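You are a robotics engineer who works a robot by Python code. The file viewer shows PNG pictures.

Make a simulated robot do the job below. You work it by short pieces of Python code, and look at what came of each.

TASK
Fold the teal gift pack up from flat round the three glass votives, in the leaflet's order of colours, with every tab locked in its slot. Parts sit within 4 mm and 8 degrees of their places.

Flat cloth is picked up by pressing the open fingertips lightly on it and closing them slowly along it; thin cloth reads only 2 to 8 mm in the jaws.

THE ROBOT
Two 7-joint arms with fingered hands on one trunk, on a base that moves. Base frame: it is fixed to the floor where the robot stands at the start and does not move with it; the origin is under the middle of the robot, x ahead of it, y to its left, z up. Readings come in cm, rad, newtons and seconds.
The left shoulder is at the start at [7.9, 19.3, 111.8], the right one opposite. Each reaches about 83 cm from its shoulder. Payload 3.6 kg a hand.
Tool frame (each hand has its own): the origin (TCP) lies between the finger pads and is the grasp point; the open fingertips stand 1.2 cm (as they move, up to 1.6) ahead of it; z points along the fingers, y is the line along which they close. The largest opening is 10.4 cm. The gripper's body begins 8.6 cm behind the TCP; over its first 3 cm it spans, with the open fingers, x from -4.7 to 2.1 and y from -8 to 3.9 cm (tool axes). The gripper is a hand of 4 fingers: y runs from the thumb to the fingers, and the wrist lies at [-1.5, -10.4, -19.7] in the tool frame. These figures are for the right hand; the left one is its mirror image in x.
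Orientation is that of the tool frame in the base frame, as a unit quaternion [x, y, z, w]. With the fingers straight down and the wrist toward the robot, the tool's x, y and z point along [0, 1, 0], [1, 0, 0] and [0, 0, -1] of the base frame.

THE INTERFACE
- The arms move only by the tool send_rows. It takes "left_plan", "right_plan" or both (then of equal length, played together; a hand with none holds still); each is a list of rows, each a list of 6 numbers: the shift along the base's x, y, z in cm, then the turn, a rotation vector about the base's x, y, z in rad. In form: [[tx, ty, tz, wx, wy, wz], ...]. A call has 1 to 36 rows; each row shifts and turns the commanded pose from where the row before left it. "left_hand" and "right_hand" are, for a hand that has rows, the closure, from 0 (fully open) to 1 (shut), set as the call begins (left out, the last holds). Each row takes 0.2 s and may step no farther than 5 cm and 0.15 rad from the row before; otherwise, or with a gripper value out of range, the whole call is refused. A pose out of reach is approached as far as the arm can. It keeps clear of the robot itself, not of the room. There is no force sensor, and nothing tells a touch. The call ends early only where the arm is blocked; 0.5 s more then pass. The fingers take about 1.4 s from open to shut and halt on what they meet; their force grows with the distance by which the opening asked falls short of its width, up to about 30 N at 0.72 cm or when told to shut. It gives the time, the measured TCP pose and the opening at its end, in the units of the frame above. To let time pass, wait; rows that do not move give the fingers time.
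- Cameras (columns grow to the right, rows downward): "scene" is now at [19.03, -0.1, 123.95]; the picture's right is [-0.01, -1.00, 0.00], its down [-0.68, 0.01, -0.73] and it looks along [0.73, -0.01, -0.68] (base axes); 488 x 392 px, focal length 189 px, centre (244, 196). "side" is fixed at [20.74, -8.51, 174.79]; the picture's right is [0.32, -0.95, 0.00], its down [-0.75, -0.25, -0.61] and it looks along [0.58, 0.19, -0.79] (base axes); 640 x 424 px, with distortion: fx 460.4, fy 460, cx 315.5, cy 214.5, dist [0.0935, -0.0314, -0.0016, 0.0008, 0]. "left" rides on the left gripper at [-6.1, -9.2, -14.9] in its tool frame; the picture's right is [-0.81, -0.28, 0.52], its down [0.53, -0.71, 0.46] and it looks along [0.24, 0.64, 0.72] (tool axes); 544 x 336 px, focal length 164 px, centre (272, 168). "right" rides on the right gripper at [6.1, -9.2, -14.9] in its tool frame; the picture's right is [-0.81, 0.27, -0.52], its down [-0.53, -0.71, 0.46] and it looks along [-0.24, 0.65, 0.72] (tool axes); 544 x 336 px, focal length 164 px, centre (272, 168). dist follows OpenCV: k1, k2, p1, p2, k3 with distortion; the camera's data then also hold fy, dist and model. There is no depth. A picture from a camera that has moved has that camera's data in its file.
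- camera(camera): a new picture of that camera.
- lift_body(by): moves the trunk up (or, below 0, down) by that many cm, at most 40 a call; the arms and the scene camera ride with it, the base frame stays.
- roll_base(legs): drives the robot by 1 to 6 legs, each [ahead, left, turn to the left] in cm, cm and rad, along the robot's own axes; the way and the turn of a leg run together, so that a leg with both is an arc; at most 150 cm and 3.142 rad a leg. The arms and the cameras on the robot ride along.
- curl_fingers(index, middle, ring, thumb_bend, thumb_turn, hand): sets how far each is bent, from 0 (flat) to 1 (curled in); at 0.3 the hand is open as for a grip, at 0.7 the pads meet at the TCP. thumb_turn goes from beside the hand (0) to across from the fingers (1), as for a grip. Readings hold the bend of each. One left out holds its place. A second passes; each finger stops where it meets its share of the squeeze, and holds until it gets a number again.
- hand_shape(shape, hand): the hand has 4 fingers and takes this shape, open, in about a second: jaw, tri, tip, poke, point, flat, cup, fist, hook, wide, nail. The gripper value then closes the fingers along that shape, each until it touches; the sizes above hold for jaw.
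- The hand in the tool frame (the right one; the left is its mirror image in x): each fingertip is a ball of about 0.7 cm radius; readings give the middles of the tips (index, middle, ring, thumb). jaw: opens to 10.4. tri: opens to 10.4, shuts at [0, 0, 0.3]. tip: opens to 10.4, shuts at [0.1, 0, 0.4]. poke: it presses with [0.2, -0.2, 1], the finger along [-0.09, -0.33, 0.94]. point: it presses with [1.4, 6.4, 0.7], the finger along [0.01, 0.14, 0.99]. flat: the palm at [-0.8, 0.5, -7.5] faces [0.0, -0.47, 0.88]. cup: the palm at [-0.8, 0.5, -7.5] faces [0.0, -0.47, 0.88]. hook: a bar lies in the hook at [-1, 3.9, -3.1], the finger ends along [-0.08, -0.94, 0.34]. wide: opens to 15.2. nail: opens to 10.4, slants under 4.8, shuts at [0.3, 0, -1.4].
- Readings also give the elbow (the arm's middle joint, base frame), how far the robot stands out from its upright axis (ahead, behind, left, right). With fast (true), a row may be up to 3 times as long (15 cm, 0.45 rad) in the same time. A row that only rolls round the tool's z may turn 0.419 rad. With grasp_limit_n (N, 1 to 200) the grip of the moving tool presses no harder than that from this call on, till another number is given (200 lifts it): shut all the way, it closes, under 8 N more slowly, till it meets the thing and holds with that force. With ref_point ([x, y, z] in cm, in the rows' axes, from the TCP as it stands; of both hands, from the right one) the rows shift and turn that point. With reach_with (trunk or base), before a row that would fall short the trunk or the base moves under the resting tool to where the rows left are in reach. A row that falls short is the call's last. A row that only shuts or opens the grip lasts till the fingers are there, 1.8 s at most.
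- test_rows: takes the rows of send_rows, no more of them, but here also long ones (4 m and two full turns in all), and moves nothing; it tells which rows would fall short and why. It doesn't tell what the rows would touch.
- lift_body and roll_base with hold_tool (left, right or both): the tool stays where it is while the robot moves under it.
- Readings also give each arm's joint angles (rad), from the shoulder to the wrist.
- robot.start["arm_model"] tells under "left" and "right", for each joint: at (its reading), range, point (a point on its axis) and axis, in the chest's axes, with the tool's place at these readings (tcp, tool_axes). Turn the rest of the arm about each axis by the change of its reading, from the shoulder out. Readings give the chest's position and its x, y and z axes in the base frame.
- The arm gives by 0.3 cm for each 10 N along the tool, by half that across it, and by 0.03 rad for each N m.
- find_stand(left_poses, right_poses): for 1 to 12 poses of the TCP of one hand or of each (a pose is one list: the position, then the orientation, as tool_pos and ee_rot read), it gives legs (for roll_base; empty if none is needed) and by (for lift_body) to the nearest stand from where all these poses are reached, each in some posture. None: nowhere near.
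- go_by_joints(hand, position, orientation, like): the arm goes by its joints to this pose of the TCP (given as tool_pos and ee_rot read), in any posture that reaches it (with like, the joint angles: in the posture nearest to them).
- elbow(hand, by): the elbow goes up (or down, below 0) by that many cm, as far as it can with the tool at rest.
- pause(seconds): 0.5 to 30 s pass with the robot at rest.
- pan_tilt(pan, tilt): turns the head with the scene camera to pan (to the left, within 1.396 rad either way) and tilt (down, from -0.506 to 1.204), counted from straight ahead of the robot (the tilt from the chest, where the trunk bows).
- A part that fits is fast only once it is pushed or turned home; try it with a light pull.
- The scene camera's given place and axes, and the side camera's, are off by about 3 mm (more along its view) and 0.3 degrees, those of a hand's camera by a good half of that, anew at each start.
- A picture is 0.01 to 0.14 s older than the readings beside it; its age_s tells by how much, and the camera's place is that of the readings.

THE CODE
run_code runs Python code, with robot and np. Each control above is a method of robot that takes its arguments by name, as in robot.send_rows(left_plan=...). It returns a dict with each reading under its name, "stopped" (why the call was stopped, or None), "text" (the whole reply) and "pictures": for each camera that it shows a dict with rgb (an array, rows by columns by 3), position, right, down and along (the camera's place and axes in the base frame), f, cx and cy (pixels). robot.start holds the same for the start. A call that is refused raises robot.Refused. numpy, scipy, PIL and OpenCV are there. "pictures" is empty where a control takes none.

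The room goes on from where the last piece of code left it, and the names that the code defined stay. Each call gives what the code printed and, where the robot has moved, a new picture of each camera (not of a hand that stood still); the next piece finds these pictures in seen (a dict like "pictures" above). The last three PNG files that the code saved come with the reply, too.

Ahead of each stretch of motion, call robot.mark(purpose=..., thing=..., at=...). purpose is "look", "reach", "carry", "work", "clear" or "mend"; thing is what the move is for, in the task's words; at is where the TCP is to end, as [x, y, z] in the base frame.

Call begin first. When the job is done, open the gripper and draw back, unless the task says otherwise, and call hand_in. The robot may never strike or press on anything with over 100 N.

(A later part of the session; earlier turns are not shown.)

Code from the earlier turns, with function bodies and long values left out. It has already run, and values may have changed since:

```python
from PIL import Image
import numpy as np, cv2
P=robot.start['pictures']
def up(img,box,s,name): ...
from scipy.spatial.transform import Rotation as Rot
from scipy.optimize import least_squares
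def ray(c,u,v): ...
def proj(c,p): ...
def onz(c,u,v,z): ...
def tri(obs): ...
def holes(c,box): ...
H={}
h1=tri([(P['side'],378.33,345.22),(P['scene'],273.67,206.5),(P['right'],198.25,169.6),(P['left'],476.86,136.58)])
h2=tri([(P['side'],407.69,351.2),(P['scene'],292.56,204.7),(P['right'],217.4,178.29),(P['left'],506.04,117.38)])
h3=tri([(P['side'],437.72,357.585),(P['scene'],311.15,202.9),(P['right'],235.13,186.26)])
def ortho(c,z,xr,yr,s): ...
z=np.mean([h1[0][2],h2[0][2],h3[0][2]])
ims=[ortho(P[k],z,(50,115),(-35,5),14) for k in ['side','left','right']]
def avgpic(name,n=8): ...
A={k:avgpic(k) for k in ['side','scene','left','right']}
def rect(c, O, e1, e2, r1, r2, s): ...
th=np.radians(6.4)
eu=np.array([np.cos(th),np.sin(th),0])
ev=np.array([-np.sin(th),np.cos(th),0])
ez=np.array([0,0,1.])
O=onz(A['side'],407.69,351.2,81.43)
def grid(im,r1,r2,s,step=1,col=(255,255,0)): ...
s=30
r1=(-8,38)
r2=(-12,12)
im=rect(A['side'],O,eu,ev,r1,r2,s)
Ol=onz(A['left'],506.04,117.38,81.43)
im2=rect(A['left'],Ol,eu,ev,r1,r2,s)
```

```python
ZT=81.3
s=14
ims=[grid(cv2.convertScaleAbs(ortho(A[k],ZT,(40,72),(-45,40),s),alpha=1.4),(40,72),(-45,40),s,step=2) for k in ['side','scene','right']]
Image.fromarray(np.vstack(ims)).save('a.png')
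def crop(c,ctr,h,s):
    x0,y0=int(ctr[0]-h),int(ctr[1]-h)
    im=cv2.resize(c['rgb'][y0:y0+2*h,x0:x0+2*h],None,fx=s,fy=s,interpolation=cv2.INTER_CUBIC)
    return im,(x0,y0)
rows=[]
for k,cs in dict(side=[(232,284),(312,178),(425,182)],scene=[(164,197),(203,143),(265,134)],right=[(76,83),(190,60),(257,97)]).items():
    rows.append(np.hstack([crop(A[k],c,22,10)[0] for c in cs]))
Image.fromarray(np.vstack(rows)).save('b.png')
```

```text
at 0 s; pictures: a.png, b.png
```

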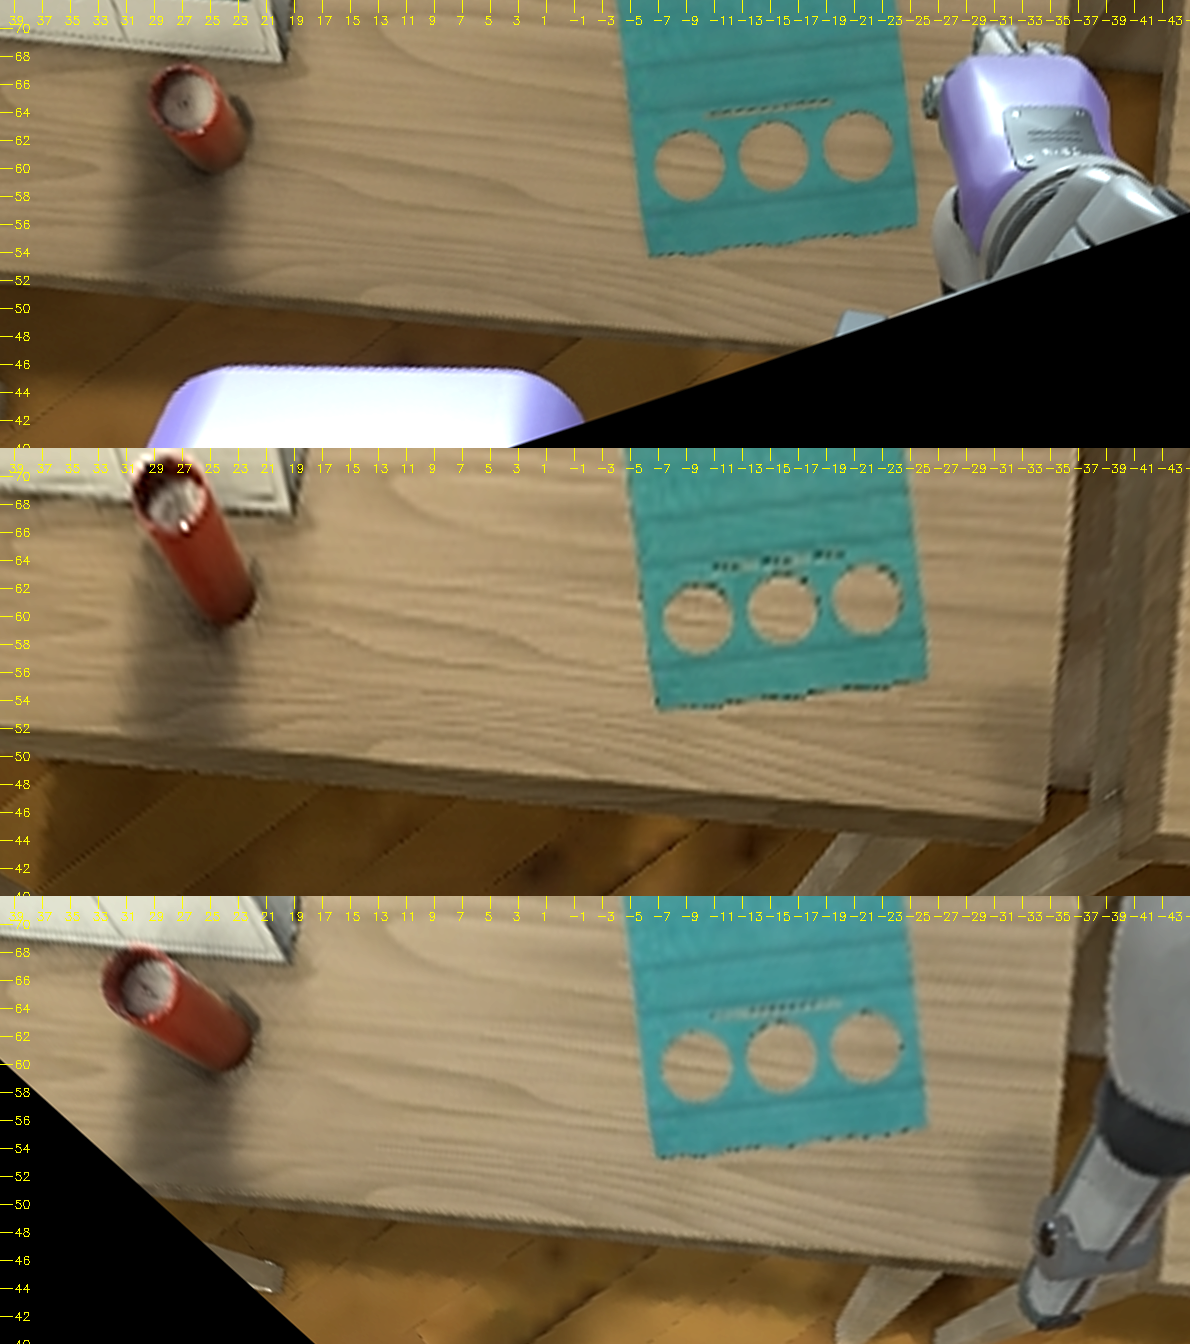

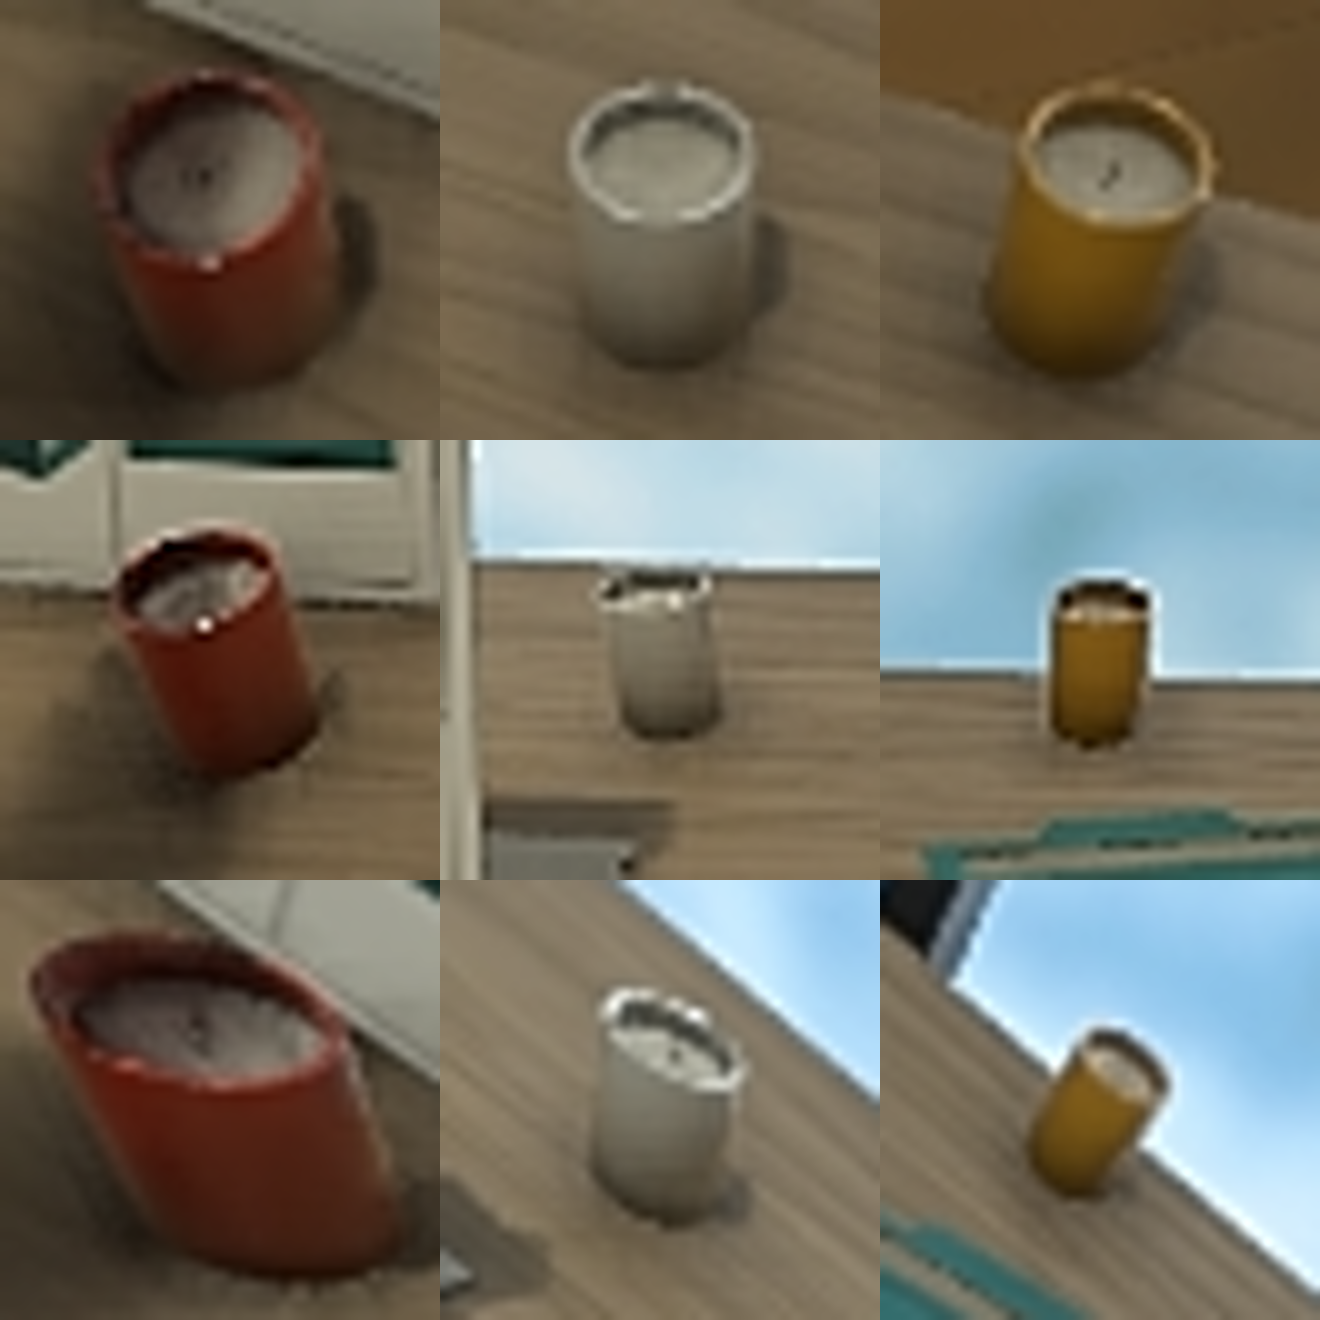

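```python
V0={}
for n,ob in dict(red=[(230.7,278.7),(161.2,188.7),(72.5,73.5)],white=[(311.7,171.1),(202,135.3),(191,53.5)],amber=[(426.5,175.2),(264.7,127.5),(259.2,93.1)]).items():
    p,e=tri([(A[k],*o) for k,o in zip(['side','scene','right'],ob)]);V0[n]=p;print(n,p,e, 'cm/px side',(p-A['side']['position'])@A['side']['along']/460)
AM=robot.start['arm_model']
class Arm:
    def __init__(s,m):
        s.at=np.array(m['at']);s.rng=np.array(m['range']);s.pt=np.array(m['point']);s.ax=np.array(m['axis']);s.ax/=np.linalg.norm(s.ax,axis=1)[:,None]
        s.tcp=np.array(m['tcp']);s.R=np.array(m['tool_axes']).T
    def fk(s,q):
        R=np.eye(3);t=np.zeros(3);pts=[]
        for i in range(7):
            pts.append(R@s.pt[i]+t)
            Ri=Rot.from_rotvec(s.ax[i]*(q[i]-s.at[i])).as_matrix()
            t=R@(s.pt[i]-Ri@s.pt[i])+t;R=R@Ri
        return R@s.tcp+t,R@s.R,np.array(pts)
ARM={k:Arm(AM[k]) for k in ['left','right']}
r0=robot.start
print([k for k in r0.keys()])
CH=(np.array(r0['chest position']),np.array(r0['chest axes']).T)
def ik(h,p,R,q0,ch=None,w=0.02):
    c,Rc=ch or CH; a=ARM[h]
    pc=Rc.T@(p-c);Rt=Rc.T@R
    def f(q):
        pp,RR,_=a.fk(q)
        return np.r_[(pp-pc),20*Rot.from_matrix(RR@Rt.T).as_rotvec(),w*(q-q0)]
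    r=least_squares(f,np.clip(q0,a.rng[:,0]+1e-3,a.rng[:,1]-1e-3),bounds=(a.rng[:,0],a.rng[:,1]))
    return r.x,np.linalg.norm(r.fun[:6])
for h in ARM:
    p,R,pts=ARM[h].fk(np.array(r0[h+'_joint angles']));print(CH[0]+CH[1]@p, CH[0]+pts@CH[1].T)
```

```text
red [61.917 24.29  87.193] [array([0.5, 0.7]), array([-1.1, -0.2]), array([1.1, 0.3])] cm/px side 0.21651485995924283
white [97.497 17.638 87.116] [array([1.3, 0.4]), array([-1. , -0.3]), array([0.1, 0.3])] cm/px side 0.2584995251182716
amber [105.34  -10.598  87.029] [array([1.4, 0.5]), array([-0.5, -0.1]), array([-0.3, -0.1])] cm/px side 0.2567326146873131
['stopped', 'text', 't', 'left_tool_pos', 'left_ee_rot', 'left_gripper_width', 'left_shape', 'left_bend', 'left_fingertips', 'left_joint angles', 'left_elbow', 'right_tool_pos', 'right_ee_rot', 'right_gripper_width', 'right_shape', 'right_bend', 'right_fingertips', 'right_joint angles', 'right_elbow', 'trunk travel left (down, up)', 'robot x, y, heading', 'stands out', 'chest position', 'chest axes', 'head pan, tilt', 'pictures', 'arm_model']
[ 53.928  26.3   110.747] [[  7.883  12.4   111.731]
 [  7.883  19.2   111.731]
 [ 14.305  25.714 109.773]
 [ 30.918  40.006 107.46 ]
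 [ 36.549  37.275 114.822]
 [ 43.508  27.799 130.488]
 [ 46.807  27.8   126.088]]
[ 43.478 -21.497 113.771] [[  7.883 -12.52  111.731]
 [  7.883 -19.32  111.731]
 [ 13.237 -27.004 111.818]
 [ 27.271 -43.813 114.253]
 [ 30.638 -38.068 121.262]
 [ 33.015 -22.955 133.48 ]
 [ 36.327 -22.963 129.093]]
at 0 s; pictures: none, as the robot has not moved
```

```python
def unit(v): v=np.array(v,float); return v/np.linalg.norm(v)
def frame(y,z):
    z=unit(z);y=np.array(y,float);y=unit(y-z*(y@z));return np.stack([np.cross(y,z),y,z],1)
def yawdown(deg):
    a=np.radians(deg);return frame([np.cos(a),np.sin(a),0],[0,0,-1])
LAST=dict(robot.start)
def pose(h,r=None):
    r=r or LAST
    return np.array(r[h+'_tool_pos'],float),Rot.from_quat(r[h+'_ee_rot']).as_matrix()
def rows_of(p0,R0,wps):
    out=[]
    for p,R in wps:
        out.append([float(x) for x in np.r_[p-p0,Rot.from_matrix(R@R0.T).as_rotvec()]]);p0,R0=p,R
    return out
ta=np.radians(-5.1); tn=np.array([np.cos(ta),np.sin(ta),0]); te=np.array([-np.sin(ta),np.cos(ta),0]); TE=np.array([47.9,-8,ZT])
class Pack:
    def __init__(s,O,ang):
        s.O=np.array(O,float);s.ang=ang;a=np.radians(ang);s.u=np.array([np.cos(a),np.sin(a),0]);s.v=np.array([-np.sin(a),np.cos(a),0])
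    def w(s,u,v,z=0): return s.O+u*s.u+v*s.v+z*ez
    def loc(s,p): d=np.array(p)-s.O; return np.array([d@s.u,d@s.v,d[2]])
PK0=Pack([60.57,-15.65,ZT+0.08],6.4)
PKg=Pack(TE+6.6*tn-11.6*te+0.08*ez,84.9)
print(PKg.O,PKg.w(-6.4,9.9),PKg.w(35.3,-9.9))
def chain(pk,side,angs):
    # side -1: deck chain, +1: lid chain ; returns last hinge (u,z), direction, outward normal
    u0,L=(7.5,(3.3,7.3)) if side<0 else (15.7,(7.05,7.3))
    p=np.array([u0,0.]);ph=0
    for a,l in zip(angs[:2],L):
        ph+=np.radians(a);p=p+l*np.array([side*np.cos(ph),np.sin(ph)])
    ph+=np.radians(angs[2])
    return p,np.array([side*np.cos(ph),np.sin(ph)]),np.array([side*np.sin(ph),-np.cos(ph)])
def pinch(pk,side,angs,s=1.6,depth=0.9,beta=10):
    p,d,o=chain(pk,side,angs);q=p+s*d
    D=d[0]*pk.u+d[1]*ez;Oo=o[0]*pk.u+o[1]*ez;b=np.radians(beta)
    return pk.w(q[0],9.9-depth,q[1]),frame(Oo,-pk.v*np.cos(b)+D*np.sin(b))
for h,side in (('right',-1),('left',1)):
    for q0 in ([0,0.5,0,1.8,0,0.5,0],[0,0.5,0,1.8,0,-0.5,0],[0,0.5,0,1.8,1.5,1,0],[0,0.5,0,1.8,-1.5,1,0],[0,0.5,0,1.8,1.5,-1,0],[0,0.5,0,1.8,-1.5,-1,0]):
        q=np.array(q0,float);print(h,q0)
        for t in range(0,91,5):
            p,R=pinch(PKg,side,(t,t,t));q,e=ik(h,p,R,q)
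            if t%30==0 or e>0.1: print('  ',t,q.round(2),round(e,2))
```

```text
] 2.83
   35 [ 1.04  0.68 -1.5   1.97 -1.31 -2.01 -3.  ] 5.57
   40 [ 1.18  0.71 -1.68  1.86 -1.35 -2.01 -3.  ] 8.37
   45 [ 1.35  0.71 -1.91  1.76 -1.35 -2.01 -3.  ] 11.13
   50 [ 1.86  0.68 -2.49  1.9  -1.1  -2.01 -3.  ] 13.76
   55 [ 1.87  0.59 -2.57  1.73 -1.13 -2.01 -3.  ] 16.11
   60 [ 1.79  0.5  -2.57  1.45 -1.22 -2.01 -3.  ] 18.62
   65 [ 1.15 -0.07 -0.55  0.03 -2.86 -2.01 -3.  ] 18.01
   70 [ 1.17  0.02 -0.73  0.03 -2.86 -2.01 -3.  ] 19.82
   75 [ 1.23  0.09 -0.94  0.03 -2.86 -1.96 -3.  ] 21.94
   80 [ 1.32  0.16 -1.19  0.03 -2.86 -1.87 -3.  ] 24.01
   85 [ 1.43  0.19 -1.47  0.03 -2.86 -1.77 -3.  ] 25.84
   90 [ 1.55  0.19 -1.78  0.03 -2.86 -1.66 -3.  ] 27.32
right [0, 0.5, 0, 1.8, 0, -0.5, 0]
   0 [ 0.52  0.85 -0.72  2.43 -0.3  -1.46 -1.86] 0.0
   25 [ 0.82  0.58 -1.15  2.19 -1.15 -2.01 -3.  ] 0.19
   30 [ 0.92  0.64 -1.32  2.08 -1.24 -2.01 -3.  ] 2.83
   35 [ 1.04  0.68 -1.5   1.97 -1.31 -2.01 -3.  ] 5.57
   40 [ 1.18  0.71 -1.68  1.86 -1.35 -2.01 -3.  ] 8.37
   45 [ 1.35  0.71 -1.91  1.76 -1.35 -2.01 -3.  ] 11.13
   50 [ 1.86  0.68 -2.49  1.9  -1.1  -2.01 -3.  ] 13.76
   55 [ 1.87  0.59 -2.57  1.73 -1.13 -2.01 -3.  ] 16.11
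   60 [ 1.79  0.5  -2.57  1.45 -1.22 -2.01 -3.  ] 18.62
   65 [ 1.15 -0.07 -0.55  0.03 -2.86 -2.01 -3.  ] 18.01
   70 [ 1.17  0.02 -0.73  0.03 -2.86 -2.01 -3.  ] 19.82
   75 [ 1.23  0.09 -0.94  0.03 -2.86 -1.96 -3.  ] 21.94
   80 [ 1.32  0.16 -1.19  0.03 -2.86 -1.87 -3.  ] 24.01
   85 [ 1.43  0.19 -1.47  0.03 -2.86 -1.77 -3.  ] 25.84
   90 [ 1.55  0.19 -1.78  0.03 -2.86 -1.66 -3.  ] 27.32
right [0, 0.5, 0, 1.8, 1.5, 1, 0]
   0 [ 0.16  0.09 -0.12  2.43  2.81  1.17  0.41] 0.0
   30 [ 0.32  0.16 -0.6   2.13  1.5   1.33 -0.15] 0.0
   60 [ 0.39  0.46 -0.71  2.01  0.94  0.92 -0.96] 0.0
   90 [ 0.2   0.2  -0.35  2.28  0.39 -0.47 -1.78] 0.0
right [0, 0.5, 0, 1.8, -1.5, 1, 0]
   0 [ 0.13 -0.4   0.34  2.41 -2.86  0.98 -0.46] 4.0
   5 [ 0.08 -0.4   0.33  2.42 -2.86  0.82 -0.7 ] 6.03
   10 [ 0.03 -0.4   0.29  2.39 -2.86  0.59 -0.96] 7.62
   15 [ 0.   -0.4   0.24  2.32 -2.86  0.3  -1.24] 8.56
   20 [ 0.08 -0.4  -0.2   2.2  -1.63 -0.73 -3.  ] 1.57
   25 [ 0.08 -0.4  -0.21  2.15 -1.89 -0.71 -3.  ] 1.01
   30 [ 0.08 -0.4  -0.21  2.11 -2.14 -0.7  -3.  ] 0.45
   50 [ 0.13 -0.12 -0.19  1.97 -2.86 -0.74 -3.  ] 2.63
   55 [ 0.17  0.09 -0.21  1.97 -2.86 -0.7  -3.  ] 5.63
   60 [ 0.22  0.32 -0.23  2.01 -2.86 -0.6  -3.  ] 8.41
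   65 [ 0.28  0.56 -0.27  2.08 -2.86 -0.41 -3.  ] 10.76
   70 [ 0.41  0.8  -0.34  2.19 -2.86 -0.15 -3.  ] 12.47
   75 [ 0.72  1.01 -0.59  2.3  -2.86  0.18 -3.  ] 13.37
   80 [ 1.32  1.08 -1.14  2.38 -2.86  0.53 -3.  ] 13.37
   85 [ 1.83  0.94 -1.65  2.41 -2.86  0.85 -3.  ] 12.52
   90 [ 2.07  0.71 -1.94  2.39 -2.86  1.1  -3.  ] 10.97
right [0, 0.5, 0, 1.8, 1.5, -1, 0]
   0 [ 0.14 -0.11 -0.03  2.43  2.85  1.1   0.2 ] 0.0
   30 [ 0.23  0.01 -0.47  2.13  1.39  1.14 -0.12] 0.0
   60 [ 0.28  0.33 -0.55  2.01  0.75  0.79 -0.81] 0.0
   90 [ 0.25  0.31 -0.43  2.28  0.18 -0.44 -1.49] 0.0
right [0, 0.5, 0, 1.8, -1.5, -1, 0]
   0 [ 0.51  0.84 -0.7   2.43 -0.3  -1.45 -1.88] 0.0
   25 [ 0.82  0.58 -1.15  2.19 -1.15 -2.01 -3.  ] 0.19
   30 [ 0.92  0.64 -1.32  2.08 -1.24 -2.01 -3.  ] 2.83
   35 [ 1.04  0.68 -1.5   1.97 -1.31 -2.01 -3.  ] 5.57
   40 [ 1.18  0.71 -1.68  1.86 -1.35 -2.01 -3.  ] 8.37
   45 [ 1.35  0.71 -1.91  1.76 -1.35 -2.01 -3.  ] 11.13
   50 [ 1.86  0.68 -2.49  1.9  -1.1  -2.01 -3.  ] 13.76
   55 [ 1.87  0.59 -2.57  1.73 -1.13 -2.01 -3.  ] 16.11
   60 [ 1.79  0.5  -2.57  1.45 -1.22 -2.01 -3.  ] 18.62
   65 [ 1.15 -0.07 -0.55  0.03 -2.86 -2.01 -3.  ] 18.01
   70 [ 1.17  0.02 -0.73  0.03 -2.86 -2.01 -3.  ] 19.82
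   75 [ 1.23  0.09 -0.94  0.03 -2.86 -1.96 -3.  ] 21.94
   80 [ 1.32  0.16 -1.19  0.03 -2.86 -1.87 -3.  ] 24.01
   85 [ 1.43  0.19 -1.47  0.03 -2.86 -1.77 -3.  ] 25.84
   90 [ 1.55  0.19 -1.78  0.03 -2.86 -1.66 -3.  ] 27.32
left [0, 0.5, 0, 1.8, 0, 0.5, 0]
   0 [ 0.69  0.53 -0.87  2.3  -0.36 -1.49 -2.1 ] 0.0
   25 [ 1.03  0.35 -1.37  2.04 -1.11 -2.01 -3.  ] 1.28
   30 [ 1.15  0.38 -1.53  1.93 -1.17 -2.01 -3.  ] 4.01
   35 [ 1.28  0.4  -1.7   1.83 -1.21 -2.01 -3.  ] 6.78
   40 [ 1.44  0.4  -1.91  1.75 -1.19 -2.01 -3.  ] 9.5
   45 [ 1.85  0.37 -2.32  1.88 -0.92 -2.01 -3.  ] 11.98
   50 [ 2.68 -0.4  -2.57  2.22  0.69 -2.01 -2.69] 10.91
   55 [ 2.69 -0.4  -2.57  2.24  0.52 -2.01 -3.  ] 11.03
   60 [ 2.73 -0.4  -2.57  2.32  0.47 -2.01 -3.  ] 12.25
   65 [ 2.77 -0.4  -2.57  2.4   0.43 -2.01 -3.  ] 15.2
   70 [ 2.8  -0.4  -2.57  2.46  0.4  -2.01 -3.  ] 19.1
   75 [ 2.97 -0.4  -2.57  2.51  0.29 -1.76 -3.  ] 23.24
   80 [ 2.97 -0.4  -2.57  2.51  0.24 -1.68 -3.  ] 27.44
   85 [ 2.97 -0.4  -2.57  2.46  0.13 -1.51 -3.  ] 31.67
   90 [ 2.59 -0.4  -2.42  2.18 -2.86  1.49 -1.95] 5.81
left [0, 0.5, 0, 1.8, 0, -0.5, 0]
   0 [ 0.76  0.58 -0.95  2.3  -0.33 -1.52 -2.02] 0.0
   25 [ 1.03  0.35 -1.37  2.04 -1.11 -2.01 -3.  ] 1.28
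   30 [ 1.15  0.38 -1.53  1.93 -1.17 -2.01 -3.  ] 4.01
   35 [ 1.28  0.4  -1.7   1.83 -1.21 -2.01 -3.  ] 6.78
   40 [ 1.44  0.4  -1.91  1.75 -1.19 -2.01 -3.  ] 9.5
   45 [ 1.85  0.37 -2.32  1.88 -0.92 -2.01 -3.  ] 11.98
   50 [ 2.68 -0.4  -2.57  2.22  0.69 -2.01 -2.69] 10.91
   55 [ 2.69 -0.4  -2.57  2.24  0.52 -2.01 -3.  ] 11.03
   60 [ 2.73 -0.4  -2.57  2.32  0.47 -2.01 -3.  ] 12.25
   65 [ 2.77 -0.4  -2.57  2.4   0.43 -2.01 -3.  ] 15.2
   70 [ 2.8  -0.4  -2.57  2.46  0.4  -2.01 -3.  ] 19.1
   75 [ 2.97 -0.4  -2.57  2.51  0.29 -1.76 -3.  ] 23.24
   80 [ 2.97 -0.4  -2.57  2.51  0.24 -1.68 -3.  ] 27.44
   85 [ 2.97 -0.4  -2.57  2.46  0.13 -1.51 -3.  ] 31.67
   90 [ 2.59 -0.4  -2.42  2.18 -2.86  1.49 -1.95] 5.81
left [0, 0.5, 0, 1.8, 1.5, 1, 0]
   0 [ 0.25 -0.1  -0.34  2.3   2.68  1.15  0.28] 0.0
   30 [ 0.44 -0.01 -0.79  2.    1.43  1.29 -0.23] 0.0
   60 [ 0.57  0.24 -0.92  1.94  0.98  0.78 -1.12] 0.0
   90 [ 0.33 -0.11 -0.61  2.18  0.2  -0.66 -1.86] 0.0
left [0, 0.5, 0, 1.8, -1.5, 1, 0]
   0 [ 0.11 -0.4   0.09  2.3  -2.86  0.86 -0.56] 5.83
   5 [ 0.06 -0.4   0.07  2.29 -2.86  0.67 -0.82] 7.73
   10 [ 0.02 -0.4   0.02  2.25 -2.86  0.41 -1.11] 9.06
   15 [-0.   -0.4  -0.04  2.18 -2.86  0.13 -1.41] 9.64
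   20 [ 0.14 -0.4  -0.47  2.05 -1.73 -0.83 -3.  ] 1.71
   25 [ 0.14 -0.4  -0.47  2.   -1.99 -0.8  -3.  ] 1.55
   30 [ 0.14 -0.4  -0.46  1.96 -2.24 -0.78 -3.  ] 1.37
   35 [ 0.14 -0.4  -0.44  1.93 -2.49 -0.75 -3.  ] 1.18
   40 [ 0.14 -0.4  -0.41  1.91 -2.74 -0.72 -3.  ] 0.95
   45 [ 0.18 -0.33 -0.41  1.88 -2.86 -0.72 -3.  ] 2.13
   50 [ 0.27 -0.12 -0.44  1.87 -2.86 -0.69 -3.  ] 5.12
   55 [ 0.37  0.08 -0.48  1.9  -2.86 -0.6  -3.  ] 7.91
   60 [ 0.49  0.29 -0.54  1.97 -2.86 -0.43 -3.  ] 10.3
   65 [ 0.67  0.5  -0.64  2.06 -2.86 -0.18 -3.  ] 12.08
   70 [ 0.94  0.66 -0.82  2.17 -2.86  0.13 -3.  ] 13.04
   75 [ 1.32  0.7  -1.11  2.24 -2.86  0.46 -3.  ] 13.1
   80 [ 1.68  0.62 -1.42  2.26 -2.86  0.76 -3.  ] 12.29
   85 [ 1.92  0.45 -1.67  2.24 -2.86  1.   -3.  ] 10.74
   90 [ 2.59 -0.4  -2.42  2.18 -2.86  1.49 -1.95] 5.81
left [0, 0.5, 0, 1.8, 1.5, -1, 0]
   0 [ 0.18 -0.35 -0.22  2.3   2.71  1.03  0.01] 0.0
   30 [ 0.29 -0.19 -0.64  2.    1.27  1.05 -0.17] 0.0
   60 [ 0.41  0.11 -0.73  1.94  0.67  0.62 -0.88] 0.0
   90 [ 0.45  0.04 -0.73  2.18  0.01 -0.64 -1.51] 0.0
left [0, 0.5, 0, 1.8, -1.5, -1, 0]
   0 [ 0.7   0.54 -0.89  2.3  -0.35 -1.5  -2.08] 0.0
   25 [ 1.03  0.35 -1.37  2.04 -1.11 -2.01 -3.  ] 1.28
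   30 [ 1.15  0.38 -1.53  1.93 -1.17 -2.01 -3.  ] 4.01
   35 [ 1.28  0.4  -1.7   1.83 -1.21 -2.01 -3.  ] 6.78
   40 [ 1.44  0.4  -1.91  1.75 -1.19 -2.01 -3.  ] 9.5
   45 [ 1.85  0.37 -2.32  1.88 -0.92 -2.01 -3.  ] 11.98
   50 [ 2.68 -0.4  -2.57  2.22  0.69 -2.01 -2.69] 10.91
   55 [ 2.69 -0.4  -2.57  2.24  0.52 -2.01 -3.  ] 11.03
   60 [ 2.73 -0.4  -2.57  2.32  0.47 -2.01 -3.  ] 12.25
   65 [ 2.77 -0.4  -2.57  2.4   0.43 -2.01 -3.  ] 15.2
   70 [ 2.8  -0.4  -2.57  2.46  0.4  -2.01 -3.  ] 19.1
   75 [ 2.97 -0.4  -2.57  2.51  0.29 -1.76 -3.  ] 23.24
   80 [ 2.97 -0.4  -2.57  2.51  0.24 -1.68 -3.  ] 27.44
   85 [ 2.97 -0.4  -2.57  2.46  0.13 -1.51 -3.  ] 31.67
   90 [ 2.59 -0.4  -2.42  2.18 -2.86  1.49 -1.95] 5.81
at 0 s; pictures: none, as the robot has not moved
```

```python
def Rz(deg): return Rot.from_rotvec([0,0,np.radians(deg)]).as_matrix()
def Ry(deg): return Rot.from_rotvec([0,np.radians(deg),0]).as_matrix()
def Rx(deg): return Rot.from_rotvec([np.radians(deg),0,0]).as_matrix()
p0,R0=pose('right')
a=PK0.w(11.6,0,1.2);b=PKg.w(11.6,0,1.2)
Rm=Rz(78.5);ICR=np.r_[np.linalg.solve(np.eye(2)-Rm[:2,:2],(b-Rm@a)[:2]),a[2]];print(a,b,ICR)
w=[(a+[0,0,3],yawdown(6.4)),(a,yawdown(6.4))]+[(ICR+Rz(t)@(a-ICR),yawdown(6.4+t)) for t in (26,52,78.5)]
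w.append((b+[0,0,5],yawdown(84.9)))
pp,RR=pinch(PKg,-1,(0,0,0))
w.append((np.array([44,-20,92.]),frame([0.1,1,0],[1,-0.1,-0.3])))
w.append((pp-5*tn,RR))
w+= [pinch(PKg,-1,(t,t,t)) for t in range(0,101,10)]
r=robot.test_rows(right_plan=rows_of(p0,R0,w));print(r['text'])
print({k:v for k,v in r.items() if k!='text'})
```

```text
[ 72.098 -14.357  82.58 ] [54.474 -8.587 82.58 ] [ 59.755 -22.257  82.58 ]
right hand would fall short: row 4, 5, 6, 7, 8, 9, 10, 11, 12, 13, 14, 15, 16, 17, 18, 19 (row 4: joint 7 at its end (1 is at the shoulder); short by 4.8 cm and 0.349 rad; another posture of the arm reaches the last pose; with reach_with the robot looks for a place from which the rows are in reach)
right fingertips at the last pose, as now bent (base frame): [[46.4, -0.6, 77.3], [46.8, 0.3, 78.6], [46.8, 1.2, 80.2], [45.5, -10.4, 83.6]]
{'stopped': None, 'right hand would fall short': 'row 4, 5, 6, 7, 8, 9, 10, 11, 12, 13, 14, 15, 16, 17, 18, 19 (row 4: joint 7 at its end (1 is at the shoulder); short by 4.8 cm and 0.349 rad; another posture of the arm reaches the last pose; with reach_with the robot looks for a place from which the rows are in reach)', 'right fingertips at the last pose, as now bent (base frame)': [[46.4, -0.6, 77.3], [46.8, 0.3, 78.6], [46.8, 1.2, 80.2], [45.5, -10.4, 83.6]], 'pictures': {}}
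at 0 s; pictures: scene, side
```

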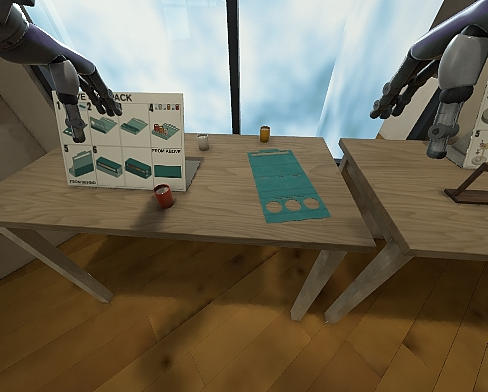

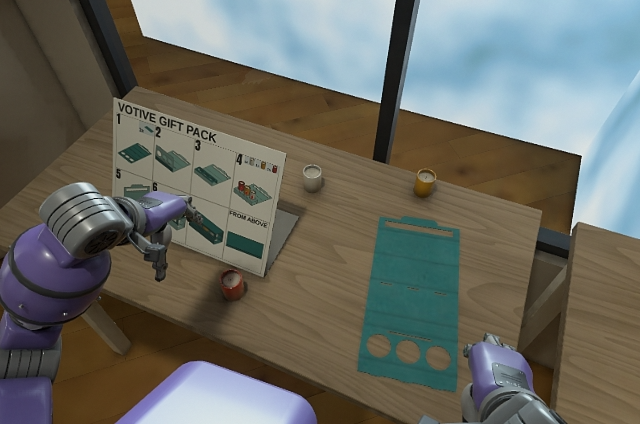

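```python
def track(h,wps,q,ch=None,n=4,show=True,p0R0=None):
    c,Rc=ch or CH
    p0,R0,_=ARM[h].fk(q);p0=c+Rc@p0;R0=Rc@R0;out=[]
    for p,R in wps:
        rv=Rot.from_matrix(R@R0.T).as_rotvec();em=0
        for k in range(1,n+1):
            q,e=ik(h,p0+(p-p0)*k/n,Rot.from_rotvec(rv*k/n).as_matrix()@R0,q,ch);em=max(em,e)
        out.append((q,em));p0,R0=p,R
        if show: print('  ',p.round(1),q.round(2),round(em,2),'elbow',(c+Rc@ARM[h].fk(q)[2][3]).round(0))
    return out
qR=np.array(r0['right_joint angles']);qL=np.array(r0['left_joint angles'])
for y0 in (6.4,-30,-60):
    print(y0)
    w=[(a+[0,0,3],yawdown(y0))]+[(ICR+Rz(t)@(a-ICR),yawdown(y0+t)) for t in (26,52,78.5)]
    track('right',w,qR)
    print(robot.test_rows(right_plan=rows_of(p0,R0,w))['text'][:250])
```

```text
6.4
   [ 72.1 -14.4  85.6] [ 1.78  0.43 -1.11  1.08 -2.29  1.11 -2.64] 0.0 elbow [ 36. -30. 103.]
   [67.4 -9.7 82.6] [ 1.81  0.52 -1.33  1.23 -1.94  0.91 -3.  ] 0.0 elbow [ 35. -32. 104.]
   [61.1 -7.7 82.6] [ 2.35  0.54 -2.24  1.58 -1.57  0.36 -3.  ] 3.17 elbow [ 35. -34. 116.]
   [54.5 -8.6 82.6] [ 2.56  0.52 -2.57  1.87 -1.82  0.06 -3.  ] 6.42 elbow [ 34. -33. 121.]
right hand would fall short: row 3, 4 (row 3: joint 7 at its end (1 is at the shoulder); short by 5.5 cm and 0.401 rad; another posture of the arm reaches the last pose; with reach_with the robot looks for a place from which the rows are in reach)
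ri
-30
   [ 72.1 -14.4  85.6] [ 1.84  0.29 -1.22  1.   -2.54  1.39 -1.94] 0.0 elbow [ 38. -26. 104.]
   [67.4 -9.7 82.6] [ 1.74  0.44 -1.25  1.34 -2.46  1.24 -2.16] 0.0 elbow [ 36. -30. 102.]
   [61.1 -7.7 82.6] [ 1.7   0.61 -1.27  1.62 -2.28  1.1  -2.49] 0.0 elbow [ 33. -35. 101.]
   [54.5 -8.6 82.6] [ 1.68  0.79 -1.28  1.8  -1.96  0.97 -3.  ] 0.0 elbow [ 30. -39. 102.]
every row is in reach
right fingertips at the last pose, as now bent (base frame): [[57.9, -3.8, 82.2], [59.2, -4.9, 82.2], [60.5, -6.0, 82.6], [50.6, -13.0, 82.3]]
-60
   [ 72.1 -14.4  85.6] [ 1.94  0.01 -1.27  0.51 -2.57  1.53 -1.6 ] 0.0 elbow [ 39. -17. 107.]
   [67.4 -9.7 82.6] [ 1.8   0.29 -1.32  1.2  -2.56  1.53 -1.67] 0.0 elbow [ 37. -25. 103.]
   [61.1 -7.7 82.6] [ 1.75  0.51 -1.36  1.64 -2.51  1.41 -1.88] 0.0 elbow [ 35. -32. 102.]
   [54.5 -8.6 82.6] [ 1.72  0.75 -1.38  1.94 -2.38  1.17 -2.21] 0.0 elbow [ 31. -39. 103.]
every row is in reach
right fingertips at the last pose, as now bent (base frame): [[59.8, -6.2, 82.2], [60.4, -7.7, 82.2], [61.0, -9.3, 82.6], [48.9, -10.4, 82.3]]
at 0 s; pictures: scene, side
```

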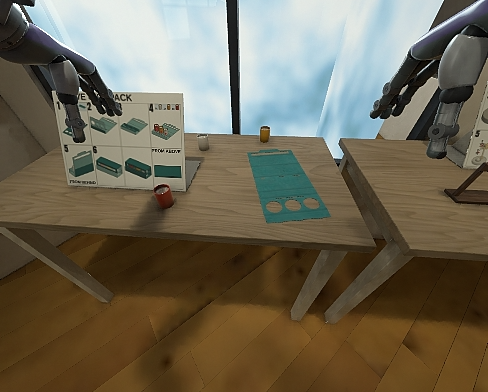

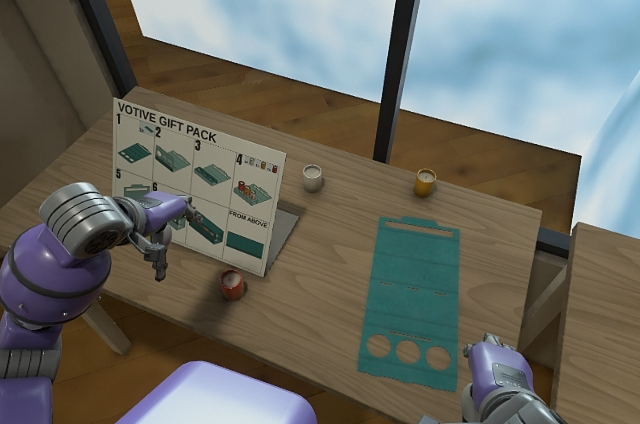

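```python
def ik2(h,p,R,q0,ch=None):
    # with a pull to mid range
    c,Rc=ch or CH; A_=ARM[h]
    pc=Rc.T@(p-c);Rt=Rc.T@R;mid=A_.rng.mean(1);half=np.diff(A_.rng,axis=1)[:,0]/2
    def f(q):
        pp,RR,_=A_.fk(q)
        return np.r_[(pp-pc),20*Rot.from_matrix(RR@Rt.T).as_rotvec(),0.01*(q-q0),0.05*((q-mid)/half)**3]
    r=least_squares(f,np.clip(q0,A_.rng[:,0]+1e-3,A_.rng[:,1]-1e-3),bounds=(A_.rng[:,0],A_.rng[:,1]))
    return r.x,np.linalg.norm(r.fun[:6])
for dx in (0,-10,-18):
    ch=(CH[0]+[dx,0,0],CH[1]);q=np.array([0.2,0.2,-0.2,2.3,2.7,1.1,0.4]);print(dx)
    for t in range(0,101,5):
        p,R=pinch(PKg,-1,(t,t,t));q,e=ik2('right',p,R,q,ch)
        if t%15==0 or e>0.1: print('  ',t,q.round(2),round(e,2),(ch[0]+ch[1]@ARM['right'].fk(q)[2][3]).round(0))
qd,e=ik2('right',a+[0,0,6],yawdown(-10),np.array([1.6,0.4,-1.0,1.1,0.7,-1.2,0.7]));print(qd,e)
track('right',[(ICR+Rz(t)@(a-ICR),yawdown(-10+t)) for t in (0,26,52,78.5)],qd);
for s_ in np.linspace(0,1,7):
    p,R,pts=ARM['right'].fk(qR+(qd-qR)*s_);print((CH[0]+CH[1]@p).round(0))
```

```text
0
   0 [ 0.21  0.35 -0.26  2.43  2.79  1.26  0.7 ] 0.0 [  1. -29.  83.]
   15 [ 0.26  0.11 -0.43  2.33  2.05  1.33  0.15] 0.0 [  1. -21.  81.]
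   30 [ 0.3   0.13 -0.57  2.13  1.47  1.29 -0.15] 0.0 [  2. -22.  81.]
   45 [ 0.33  0.24 -0.62  2.    1.07  1.16 -0.48] 0.0 [  3. -25.  81.]
   60 [ 0.35  0.42 -0.65  2.01  0.88  0.88 -0.92] 0.0 [  4. -31.  83.]
   75 [ 0.26  0.42 -0.49  2.14  0.68  0.27 -1.33] 0.0 [  2. -31.  83.]
   90 [ 0.33  0.46 -0.56  2.28 -0.15 -0.43 -1.06] 0.0 [  4. -32.  83.]
-10
   0 [ 0.49  0.04 -0.09  2.14  2.86  1.2   0.35] 0.0 [ -1. -20.  80.]
   15 [ 0.57  0.07 -0.37  2.05  2.19  1.32  0.13] 0.0 [  1. -21.  81.]
   30 [ 0.61  0.11 -0.53  1.86  1.64  1.28 -0.15] 0.0 [  2. -21.  81.]
   45 [ 0.64  0.22 -0.63  1.74  1.24  1.15 -0.47] 0.0 [  3. -24.  81.]
   60 [ 0.67  0.39 -0.7   1.75  1.04  0.86 -0.89] 0.0 [  3. -30.  83.]
   75 [ 0.59  0.41 -0.55  1.88  0.84  0.25 -1.33] 0.0 [  1. -30.  83.]
   90 [ 0.68  0.46 -0.61  2.01  0.02 -0.42 -1.04] 0.0 [  4. -32.  84.]
-18
   0 [ 0.73 -0.02 -0.04  1.85  2.86  1.14  0.29] 0.0 [ -2. -18.  82.]
   15 [ 0.8   0.05 -0.35  1.76  2.24  1.27  0.16] 0.0 [  0. -20.  82.]
   30 [ 0.85  0.09 -0.53  1.57  1.72  1.27 -0.08] 0.0 [  2. -21.  83.]
   45 [ 0.89  0.19 -0.67  1.44  1.33  1.16 -0.38] 0.0 [  2. -23.  83.]
   60 [ 0.92  0.35 -0.78  1.46  1.1   0.89 -0.78] 0.0 [  3. -28.  84.]
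   75 [ 0.89  0.42 -0.69  1.6   0.94  0.33 -1.26] 0.0 [  2. -30.  85.]
   90 [ 0.93  0.43 -0.69  1.73  0.16 -0.34 -1.05] 0.0 [  3. -31.  85.]
[ 1.872  0.403 -1.199  1.114  0.763 -1.266  0.862] 2.4691360192581444e-05
   [ 72.1 -14.4  82.6] [ 1.78  0.38 -1.23  1.06  0.71 -1.15  0.89] 0.0 elbow [ 36. -28. 103.]
   [67.4 -9.7 82.6] [ 1.74  0.5  -1.24  1.32  0.89 -1.05  0.55] 0.0 elbow [ 35. -32. 102.]
   [61.1 -7.7 82.6] [ 1.7   0.62 -1.24  1.52  1.16 -0.99  0.12] 0.0 elbow [ 33. -35. 102.]
   [54.5 -8.6 82.6] [ 1.66  0.74 -1.2   1.64  1.49 -1.03 -0.43] 0.0 elbow [ 31. -38. 101.]
[ 43. -21. 114.]
[ 43.  -6. 117.]
[ 46.   1. 129.]
[ 59.  -1. 135.]
[ 75.  -8. 127.]
[ 80. -13. 107.]
[ 72. -14.  89.]
at 0 s; pictures: none, as the robot has not moved
```

```python
def ik_elb(h,p,R,q0,ey,ch=None):
    c,Rc=ch or CH; A_=ARM[h]
    pc=Rc.T@(p-c);Rt=Rc.T@R
    def f(q):
        pp,RR,pts=A_.fk(q)
        return np.r_[(pp-pc),20*Rot.from_matrix(RR@Rt.T).as_rotvec(),abs(pts[3][1])-ey]
    r=least_squares(f,q0)
    return r.x,np.linalg.norm(r.fun)
for dx,dy in ((0,0),(-10,0),(0,10),(0,-10),(-10,10),(-10,-10)):
    ch=(CH[0]+[dx,dy,0],CH[1])
    for be in (-15,0,10,25):
        p,R=pinch(PKg,-1,(0,0,0),beta=be)
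        o=[]
        for ey in (24,30,36):
            q,e=ik_elb('right',p,R,np.array([0.3,0.3,-0.3,2.3,2.8,1.2,0.6]),ey,ch);o.append(q[3:].round(2))
        print(dx,dy,be,*o)
qe=np.array([1.72,0.75,-1.3,1.85,-2.2,1.05,-2.6]);qp=np.array([0.4,0.3,-0.3,2.25,2.8,1.2,0.6])
for s_ in np.linspace(0,1,9):
    p,R,pts=ARM['right'].fk(qe+(qp-qe)*s_);print((CH[0]+CH[1]@p).round(0))
```

```text
0 0 -15 [ 2.42  3.57  1.08 -0.23] [2.42 3.51 1.   0.01] [2.42 3.42 0.92 0.29]
0 0 0 [2.45 3.09 1.09 0.23] [2.45 3.03 1.11 0.48] [2.45 2.98 1.14 0.75]
0 0 10 [2.43 2.8  1.19 0.5 ] [2.43 2.79 1.27 0.73] [2.43 2.8  1.36 0.98]
0 0 25 [2.34 2.51 1.45 0.83] [2.34 2.59 1.59 1.03] [2.34 2.71 1.73 1.3 ]
-10 0 -15 [ 2.15  3.51  1.16 -0.22] [2.15 3.51 1.08 0.02] [2.15 3.49 0.99 0.29]
-10 0 0 [2.17 3.11 1.16 0.22] [2.17 3.12 1.16 0.47] [2.17 3.12 1.17 0.75]
-10 0 10 [2.14 2.88 1.24 0.49] [2.14 2.92 1.3  0.73] [2.14 2.98 1.35 1.01]
-10 0 25 [2.04 2.64 1.45 0.84] [2.04 2.76 1.56 1.07] [2.04 2.96 1.65 1.4 ]
0 10 -15 [ 2.27  3.93  1.23 -0.56] [ 2.27  3.95  1.04 -0.37] [ 2.27  3.92  0.86 -0.14]
0 10 0 [ 2.36  3.54  1.08 -0.13] [2.36 3.49 1.   0.12] [2.36 3.4  0.92 0.41]
0 10 10 [2.38 3.24 1.09 0.17] [2.38 3.19 1.08 0.42] [2.38 3.13 1.07 0.7 ]
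0 10 25 [2.36 2.83 1.24 0.55] [2.36 2.84 1.3  0.78] [2.36 2.86 1.38 1.02]
0 -10 -15 [2.44 3.09 1.09 0.14] [2.44 3.03 1.11 0.4 ] [2.44 2.98 1.15 0.7 ]
0 -10 0 [2.4  2.67 1.25 0.57] [2.4  2.69 1.37 0.81] [2.4  2.75 1.51 1.13]
0 -10 10 [2.33 2.49 1.43 0.8 ] [2.33 2.59 1.61 1.05] [2.33 2.85 1.83 1.55]
0 -10 25 [2.2  2.41 1.77 1.12] [2.2  2.72 2.01 1.49] [2.27 3.06 2.01 1.89]
-10 10 -15 [ 2.01  3.76  1.28 -0.57] [ 2.01  3.82  1.13 -0.35] [ 2.01  3.85  0.96 -0.13]
-10 10 0 [ 2.09  3.43  1.15 -0.14] [2.09 3.43 1.08 0.11] [2.09 3.42 1.01 0.38]
-10 10 10 [2.1  3.17 1.15 0.15] [2.1  3.18 1.14 0.4 ] [2.1  3.19 1.13 0.67]
-10 10 25 [2.06 2.83 1.26 0.54] [2.06 2.89 1.32 0.77] [2.06 2.97 1.38 1.03]
-10 -10 -15 [2.17 3.18 1.15 0.15] [2.17 3.18 1.14 0.41] [2.17 3.18 1.13 0.73]
-10 -10 0 [2.13 2.84 1.28 0.58] [2.13 2.9  1.35 0.84] [2.13 3.01 1.42 1.21]
-10 -10 10 [2.06 2.69 1.43 0.83] [2.06 2.83 1.54 1.11] [2.07 3.18 1.62 1.72]
-10 -10 25 [1.91 2.64 1.71 1.18] [1.91 3.03 1.85 1.63] [2.02 3.26 1.75 1.87]
[56. -8. 84.]
[42.  3. 87.]
[32.  7. 98.]
[ 31.   4. 111.]
[ 37.  -3. 118.]
[ 45. -12. 117.]
[ 52. -20. 108.]
[ 54. -24.  95.]
[ 51. -22.  82.]
at 0 s; pictures: none, as the robot has not moved
```

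```python
CMD={h:pose(h) for h in ('left','right')}
def upd(r,show=True):
    global LAST
    LAST={**LAST,**{k:v for k,v in r.items() if k not in ('pictures',)}}
    if r.get('stopped'): print('STOPPED',r['stopped'])
    if show:
        for h in ('left','right'):
            if h+'_tool_pos' in r:
                p,R=pose(h);pc,Rc=CMD[h]
                print(h,p,'err',(p-pc).round(2),Rot.from_matrix(R@Rc.T).as_rotvec().round(3),'w',r.get(h+'_gripper_width'),'q',r.get(h+'_joint angles'))
    return r
def tips(h,r=None):
    r=r or LAST;p,R=pose(h,r);return p+np.array(r[h+'_fingertips'])@R.T
def gbj(h,p,R,like):
    r=robot.go_by_joints(hand=h,position=[float(x) for x in p],orientation=[float(x) for x in Rot.from_matrix(R).as_quat()],like=[float(x) for x in like])
    CMD[h]=(np.array(p,float),R);return upd(r)
Y0=-15
tgt=a+[0,0,4]
qd,e=ik2('right',tgt,yawdown(Y0),qd);print(qd,e)
robot.mark(purpose='reach',thing='teal gift pack',at=a.tolist())
r=gbj('right',tgt,yawdown(Y0),qd);print(r['text'])
```

```text
[ 1.871  0.385 -1.265  1.088  0.74  -1.259  0.984] 2.3886571533081144e-05
left [ 54.02  26.21 110.81] err [ 0.   -0.01 -0.01] [0. 0. 0.] w 10.37 q [1.824, 0.77, -0.452, 1.836, 1.004, -2.009, 0.565]
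right [ 71.98 -14.36  86.61] err [-0.12 -0.    0.03] [ 0.     0.    -0.002] w 10.4 q [1.831, 0.375, -1.189, 1.089, 0.689, -1.281, 0.953]
t: 4.5
left_tool_pos: [54.02, 26.21, 110.81]
left_ee_rot: [0.707, 0.707, 0.0, 0.0]
left_gripper_width: 10.37
left_shape: jaw
left_bend: [0.3, 0.3, 0.3, 0.3, 0.97]
left_fingertips: [[-0.59, 5.76, 0.38], [1.12, 5.89, 0.36], [2.81, 6.03, 0.1], [0.03, -5.88, 0.15]]
left_joint angles: [1.824, 0.77, -0.452, 1.836, 1.004, -2.009, 0.565]
left_elbow: [31.19, 40.11, 107.48]
right_tool_pos: [71.98, -14.36, 86.61]
right_ee_rot: [0.794, 0.608, 0.0, 0.0]
right_gripper_width: 10.4
right_shape: jaw
right_bend: [0.3, 0.3, 0.3, 0.3, 0.97]
right_fingertips: [[0.61, 5.81, 0.27], [-1.15, 5.92, 0.39], [-2.81, 5.91, 0.02], [-0.06, -5.96, 0.34]]
right_joint angles: [1.831, 0.375, -1.189, 1.089, 0.689, -1.281, 0.953]
right_elbow: [36.97, -27.87, 103.97]
trunk travel left (down, up): [-35.0, 18.6]
robot x, y, heading: [-0.2, -0.01, 0.003]
stands out: [79.4, 27.3, 47.9, 35.9]
chest position: [6.16, 0.03, 112.93]
chest axes: [[0.8519, 0.0, -0.5237], [0.0, 1.0, 0.0001], [0.5237, 0.0, 0.8519]]
head pan, tilt: [-0.012, 0.752]
at 5 s; pictures: scene, right, side
```

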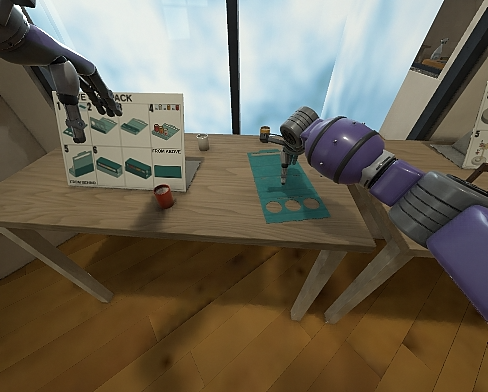

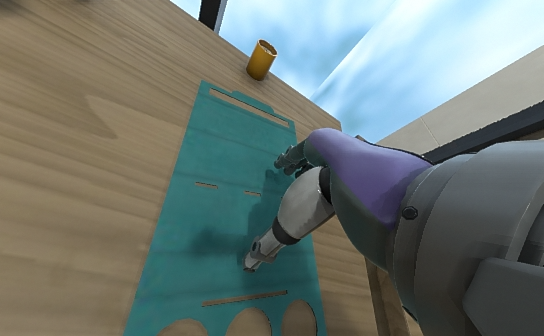

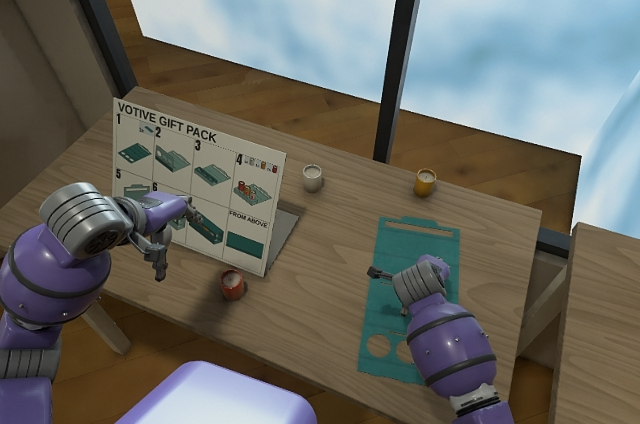

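```python
B=avgpic('right',6)
s=36;r1=(-2,37);r2=(-12,12)
im=rect(B,PK0.w(0,0,0.05),PK0.u,PK0.v,r1,r2,s)
Image.fromarray(grid(cv2.convertScaleAbs(im,alpha=1.5),r1,r2,s)).save('a.png')
up(B['rgb'],(150,160,330,336),7,'b.png')
up(B['rgb'],(180,30,330,140),8,'c.png')
```

```text
at 5 s; pictures: a.png, b.png, c.png
```

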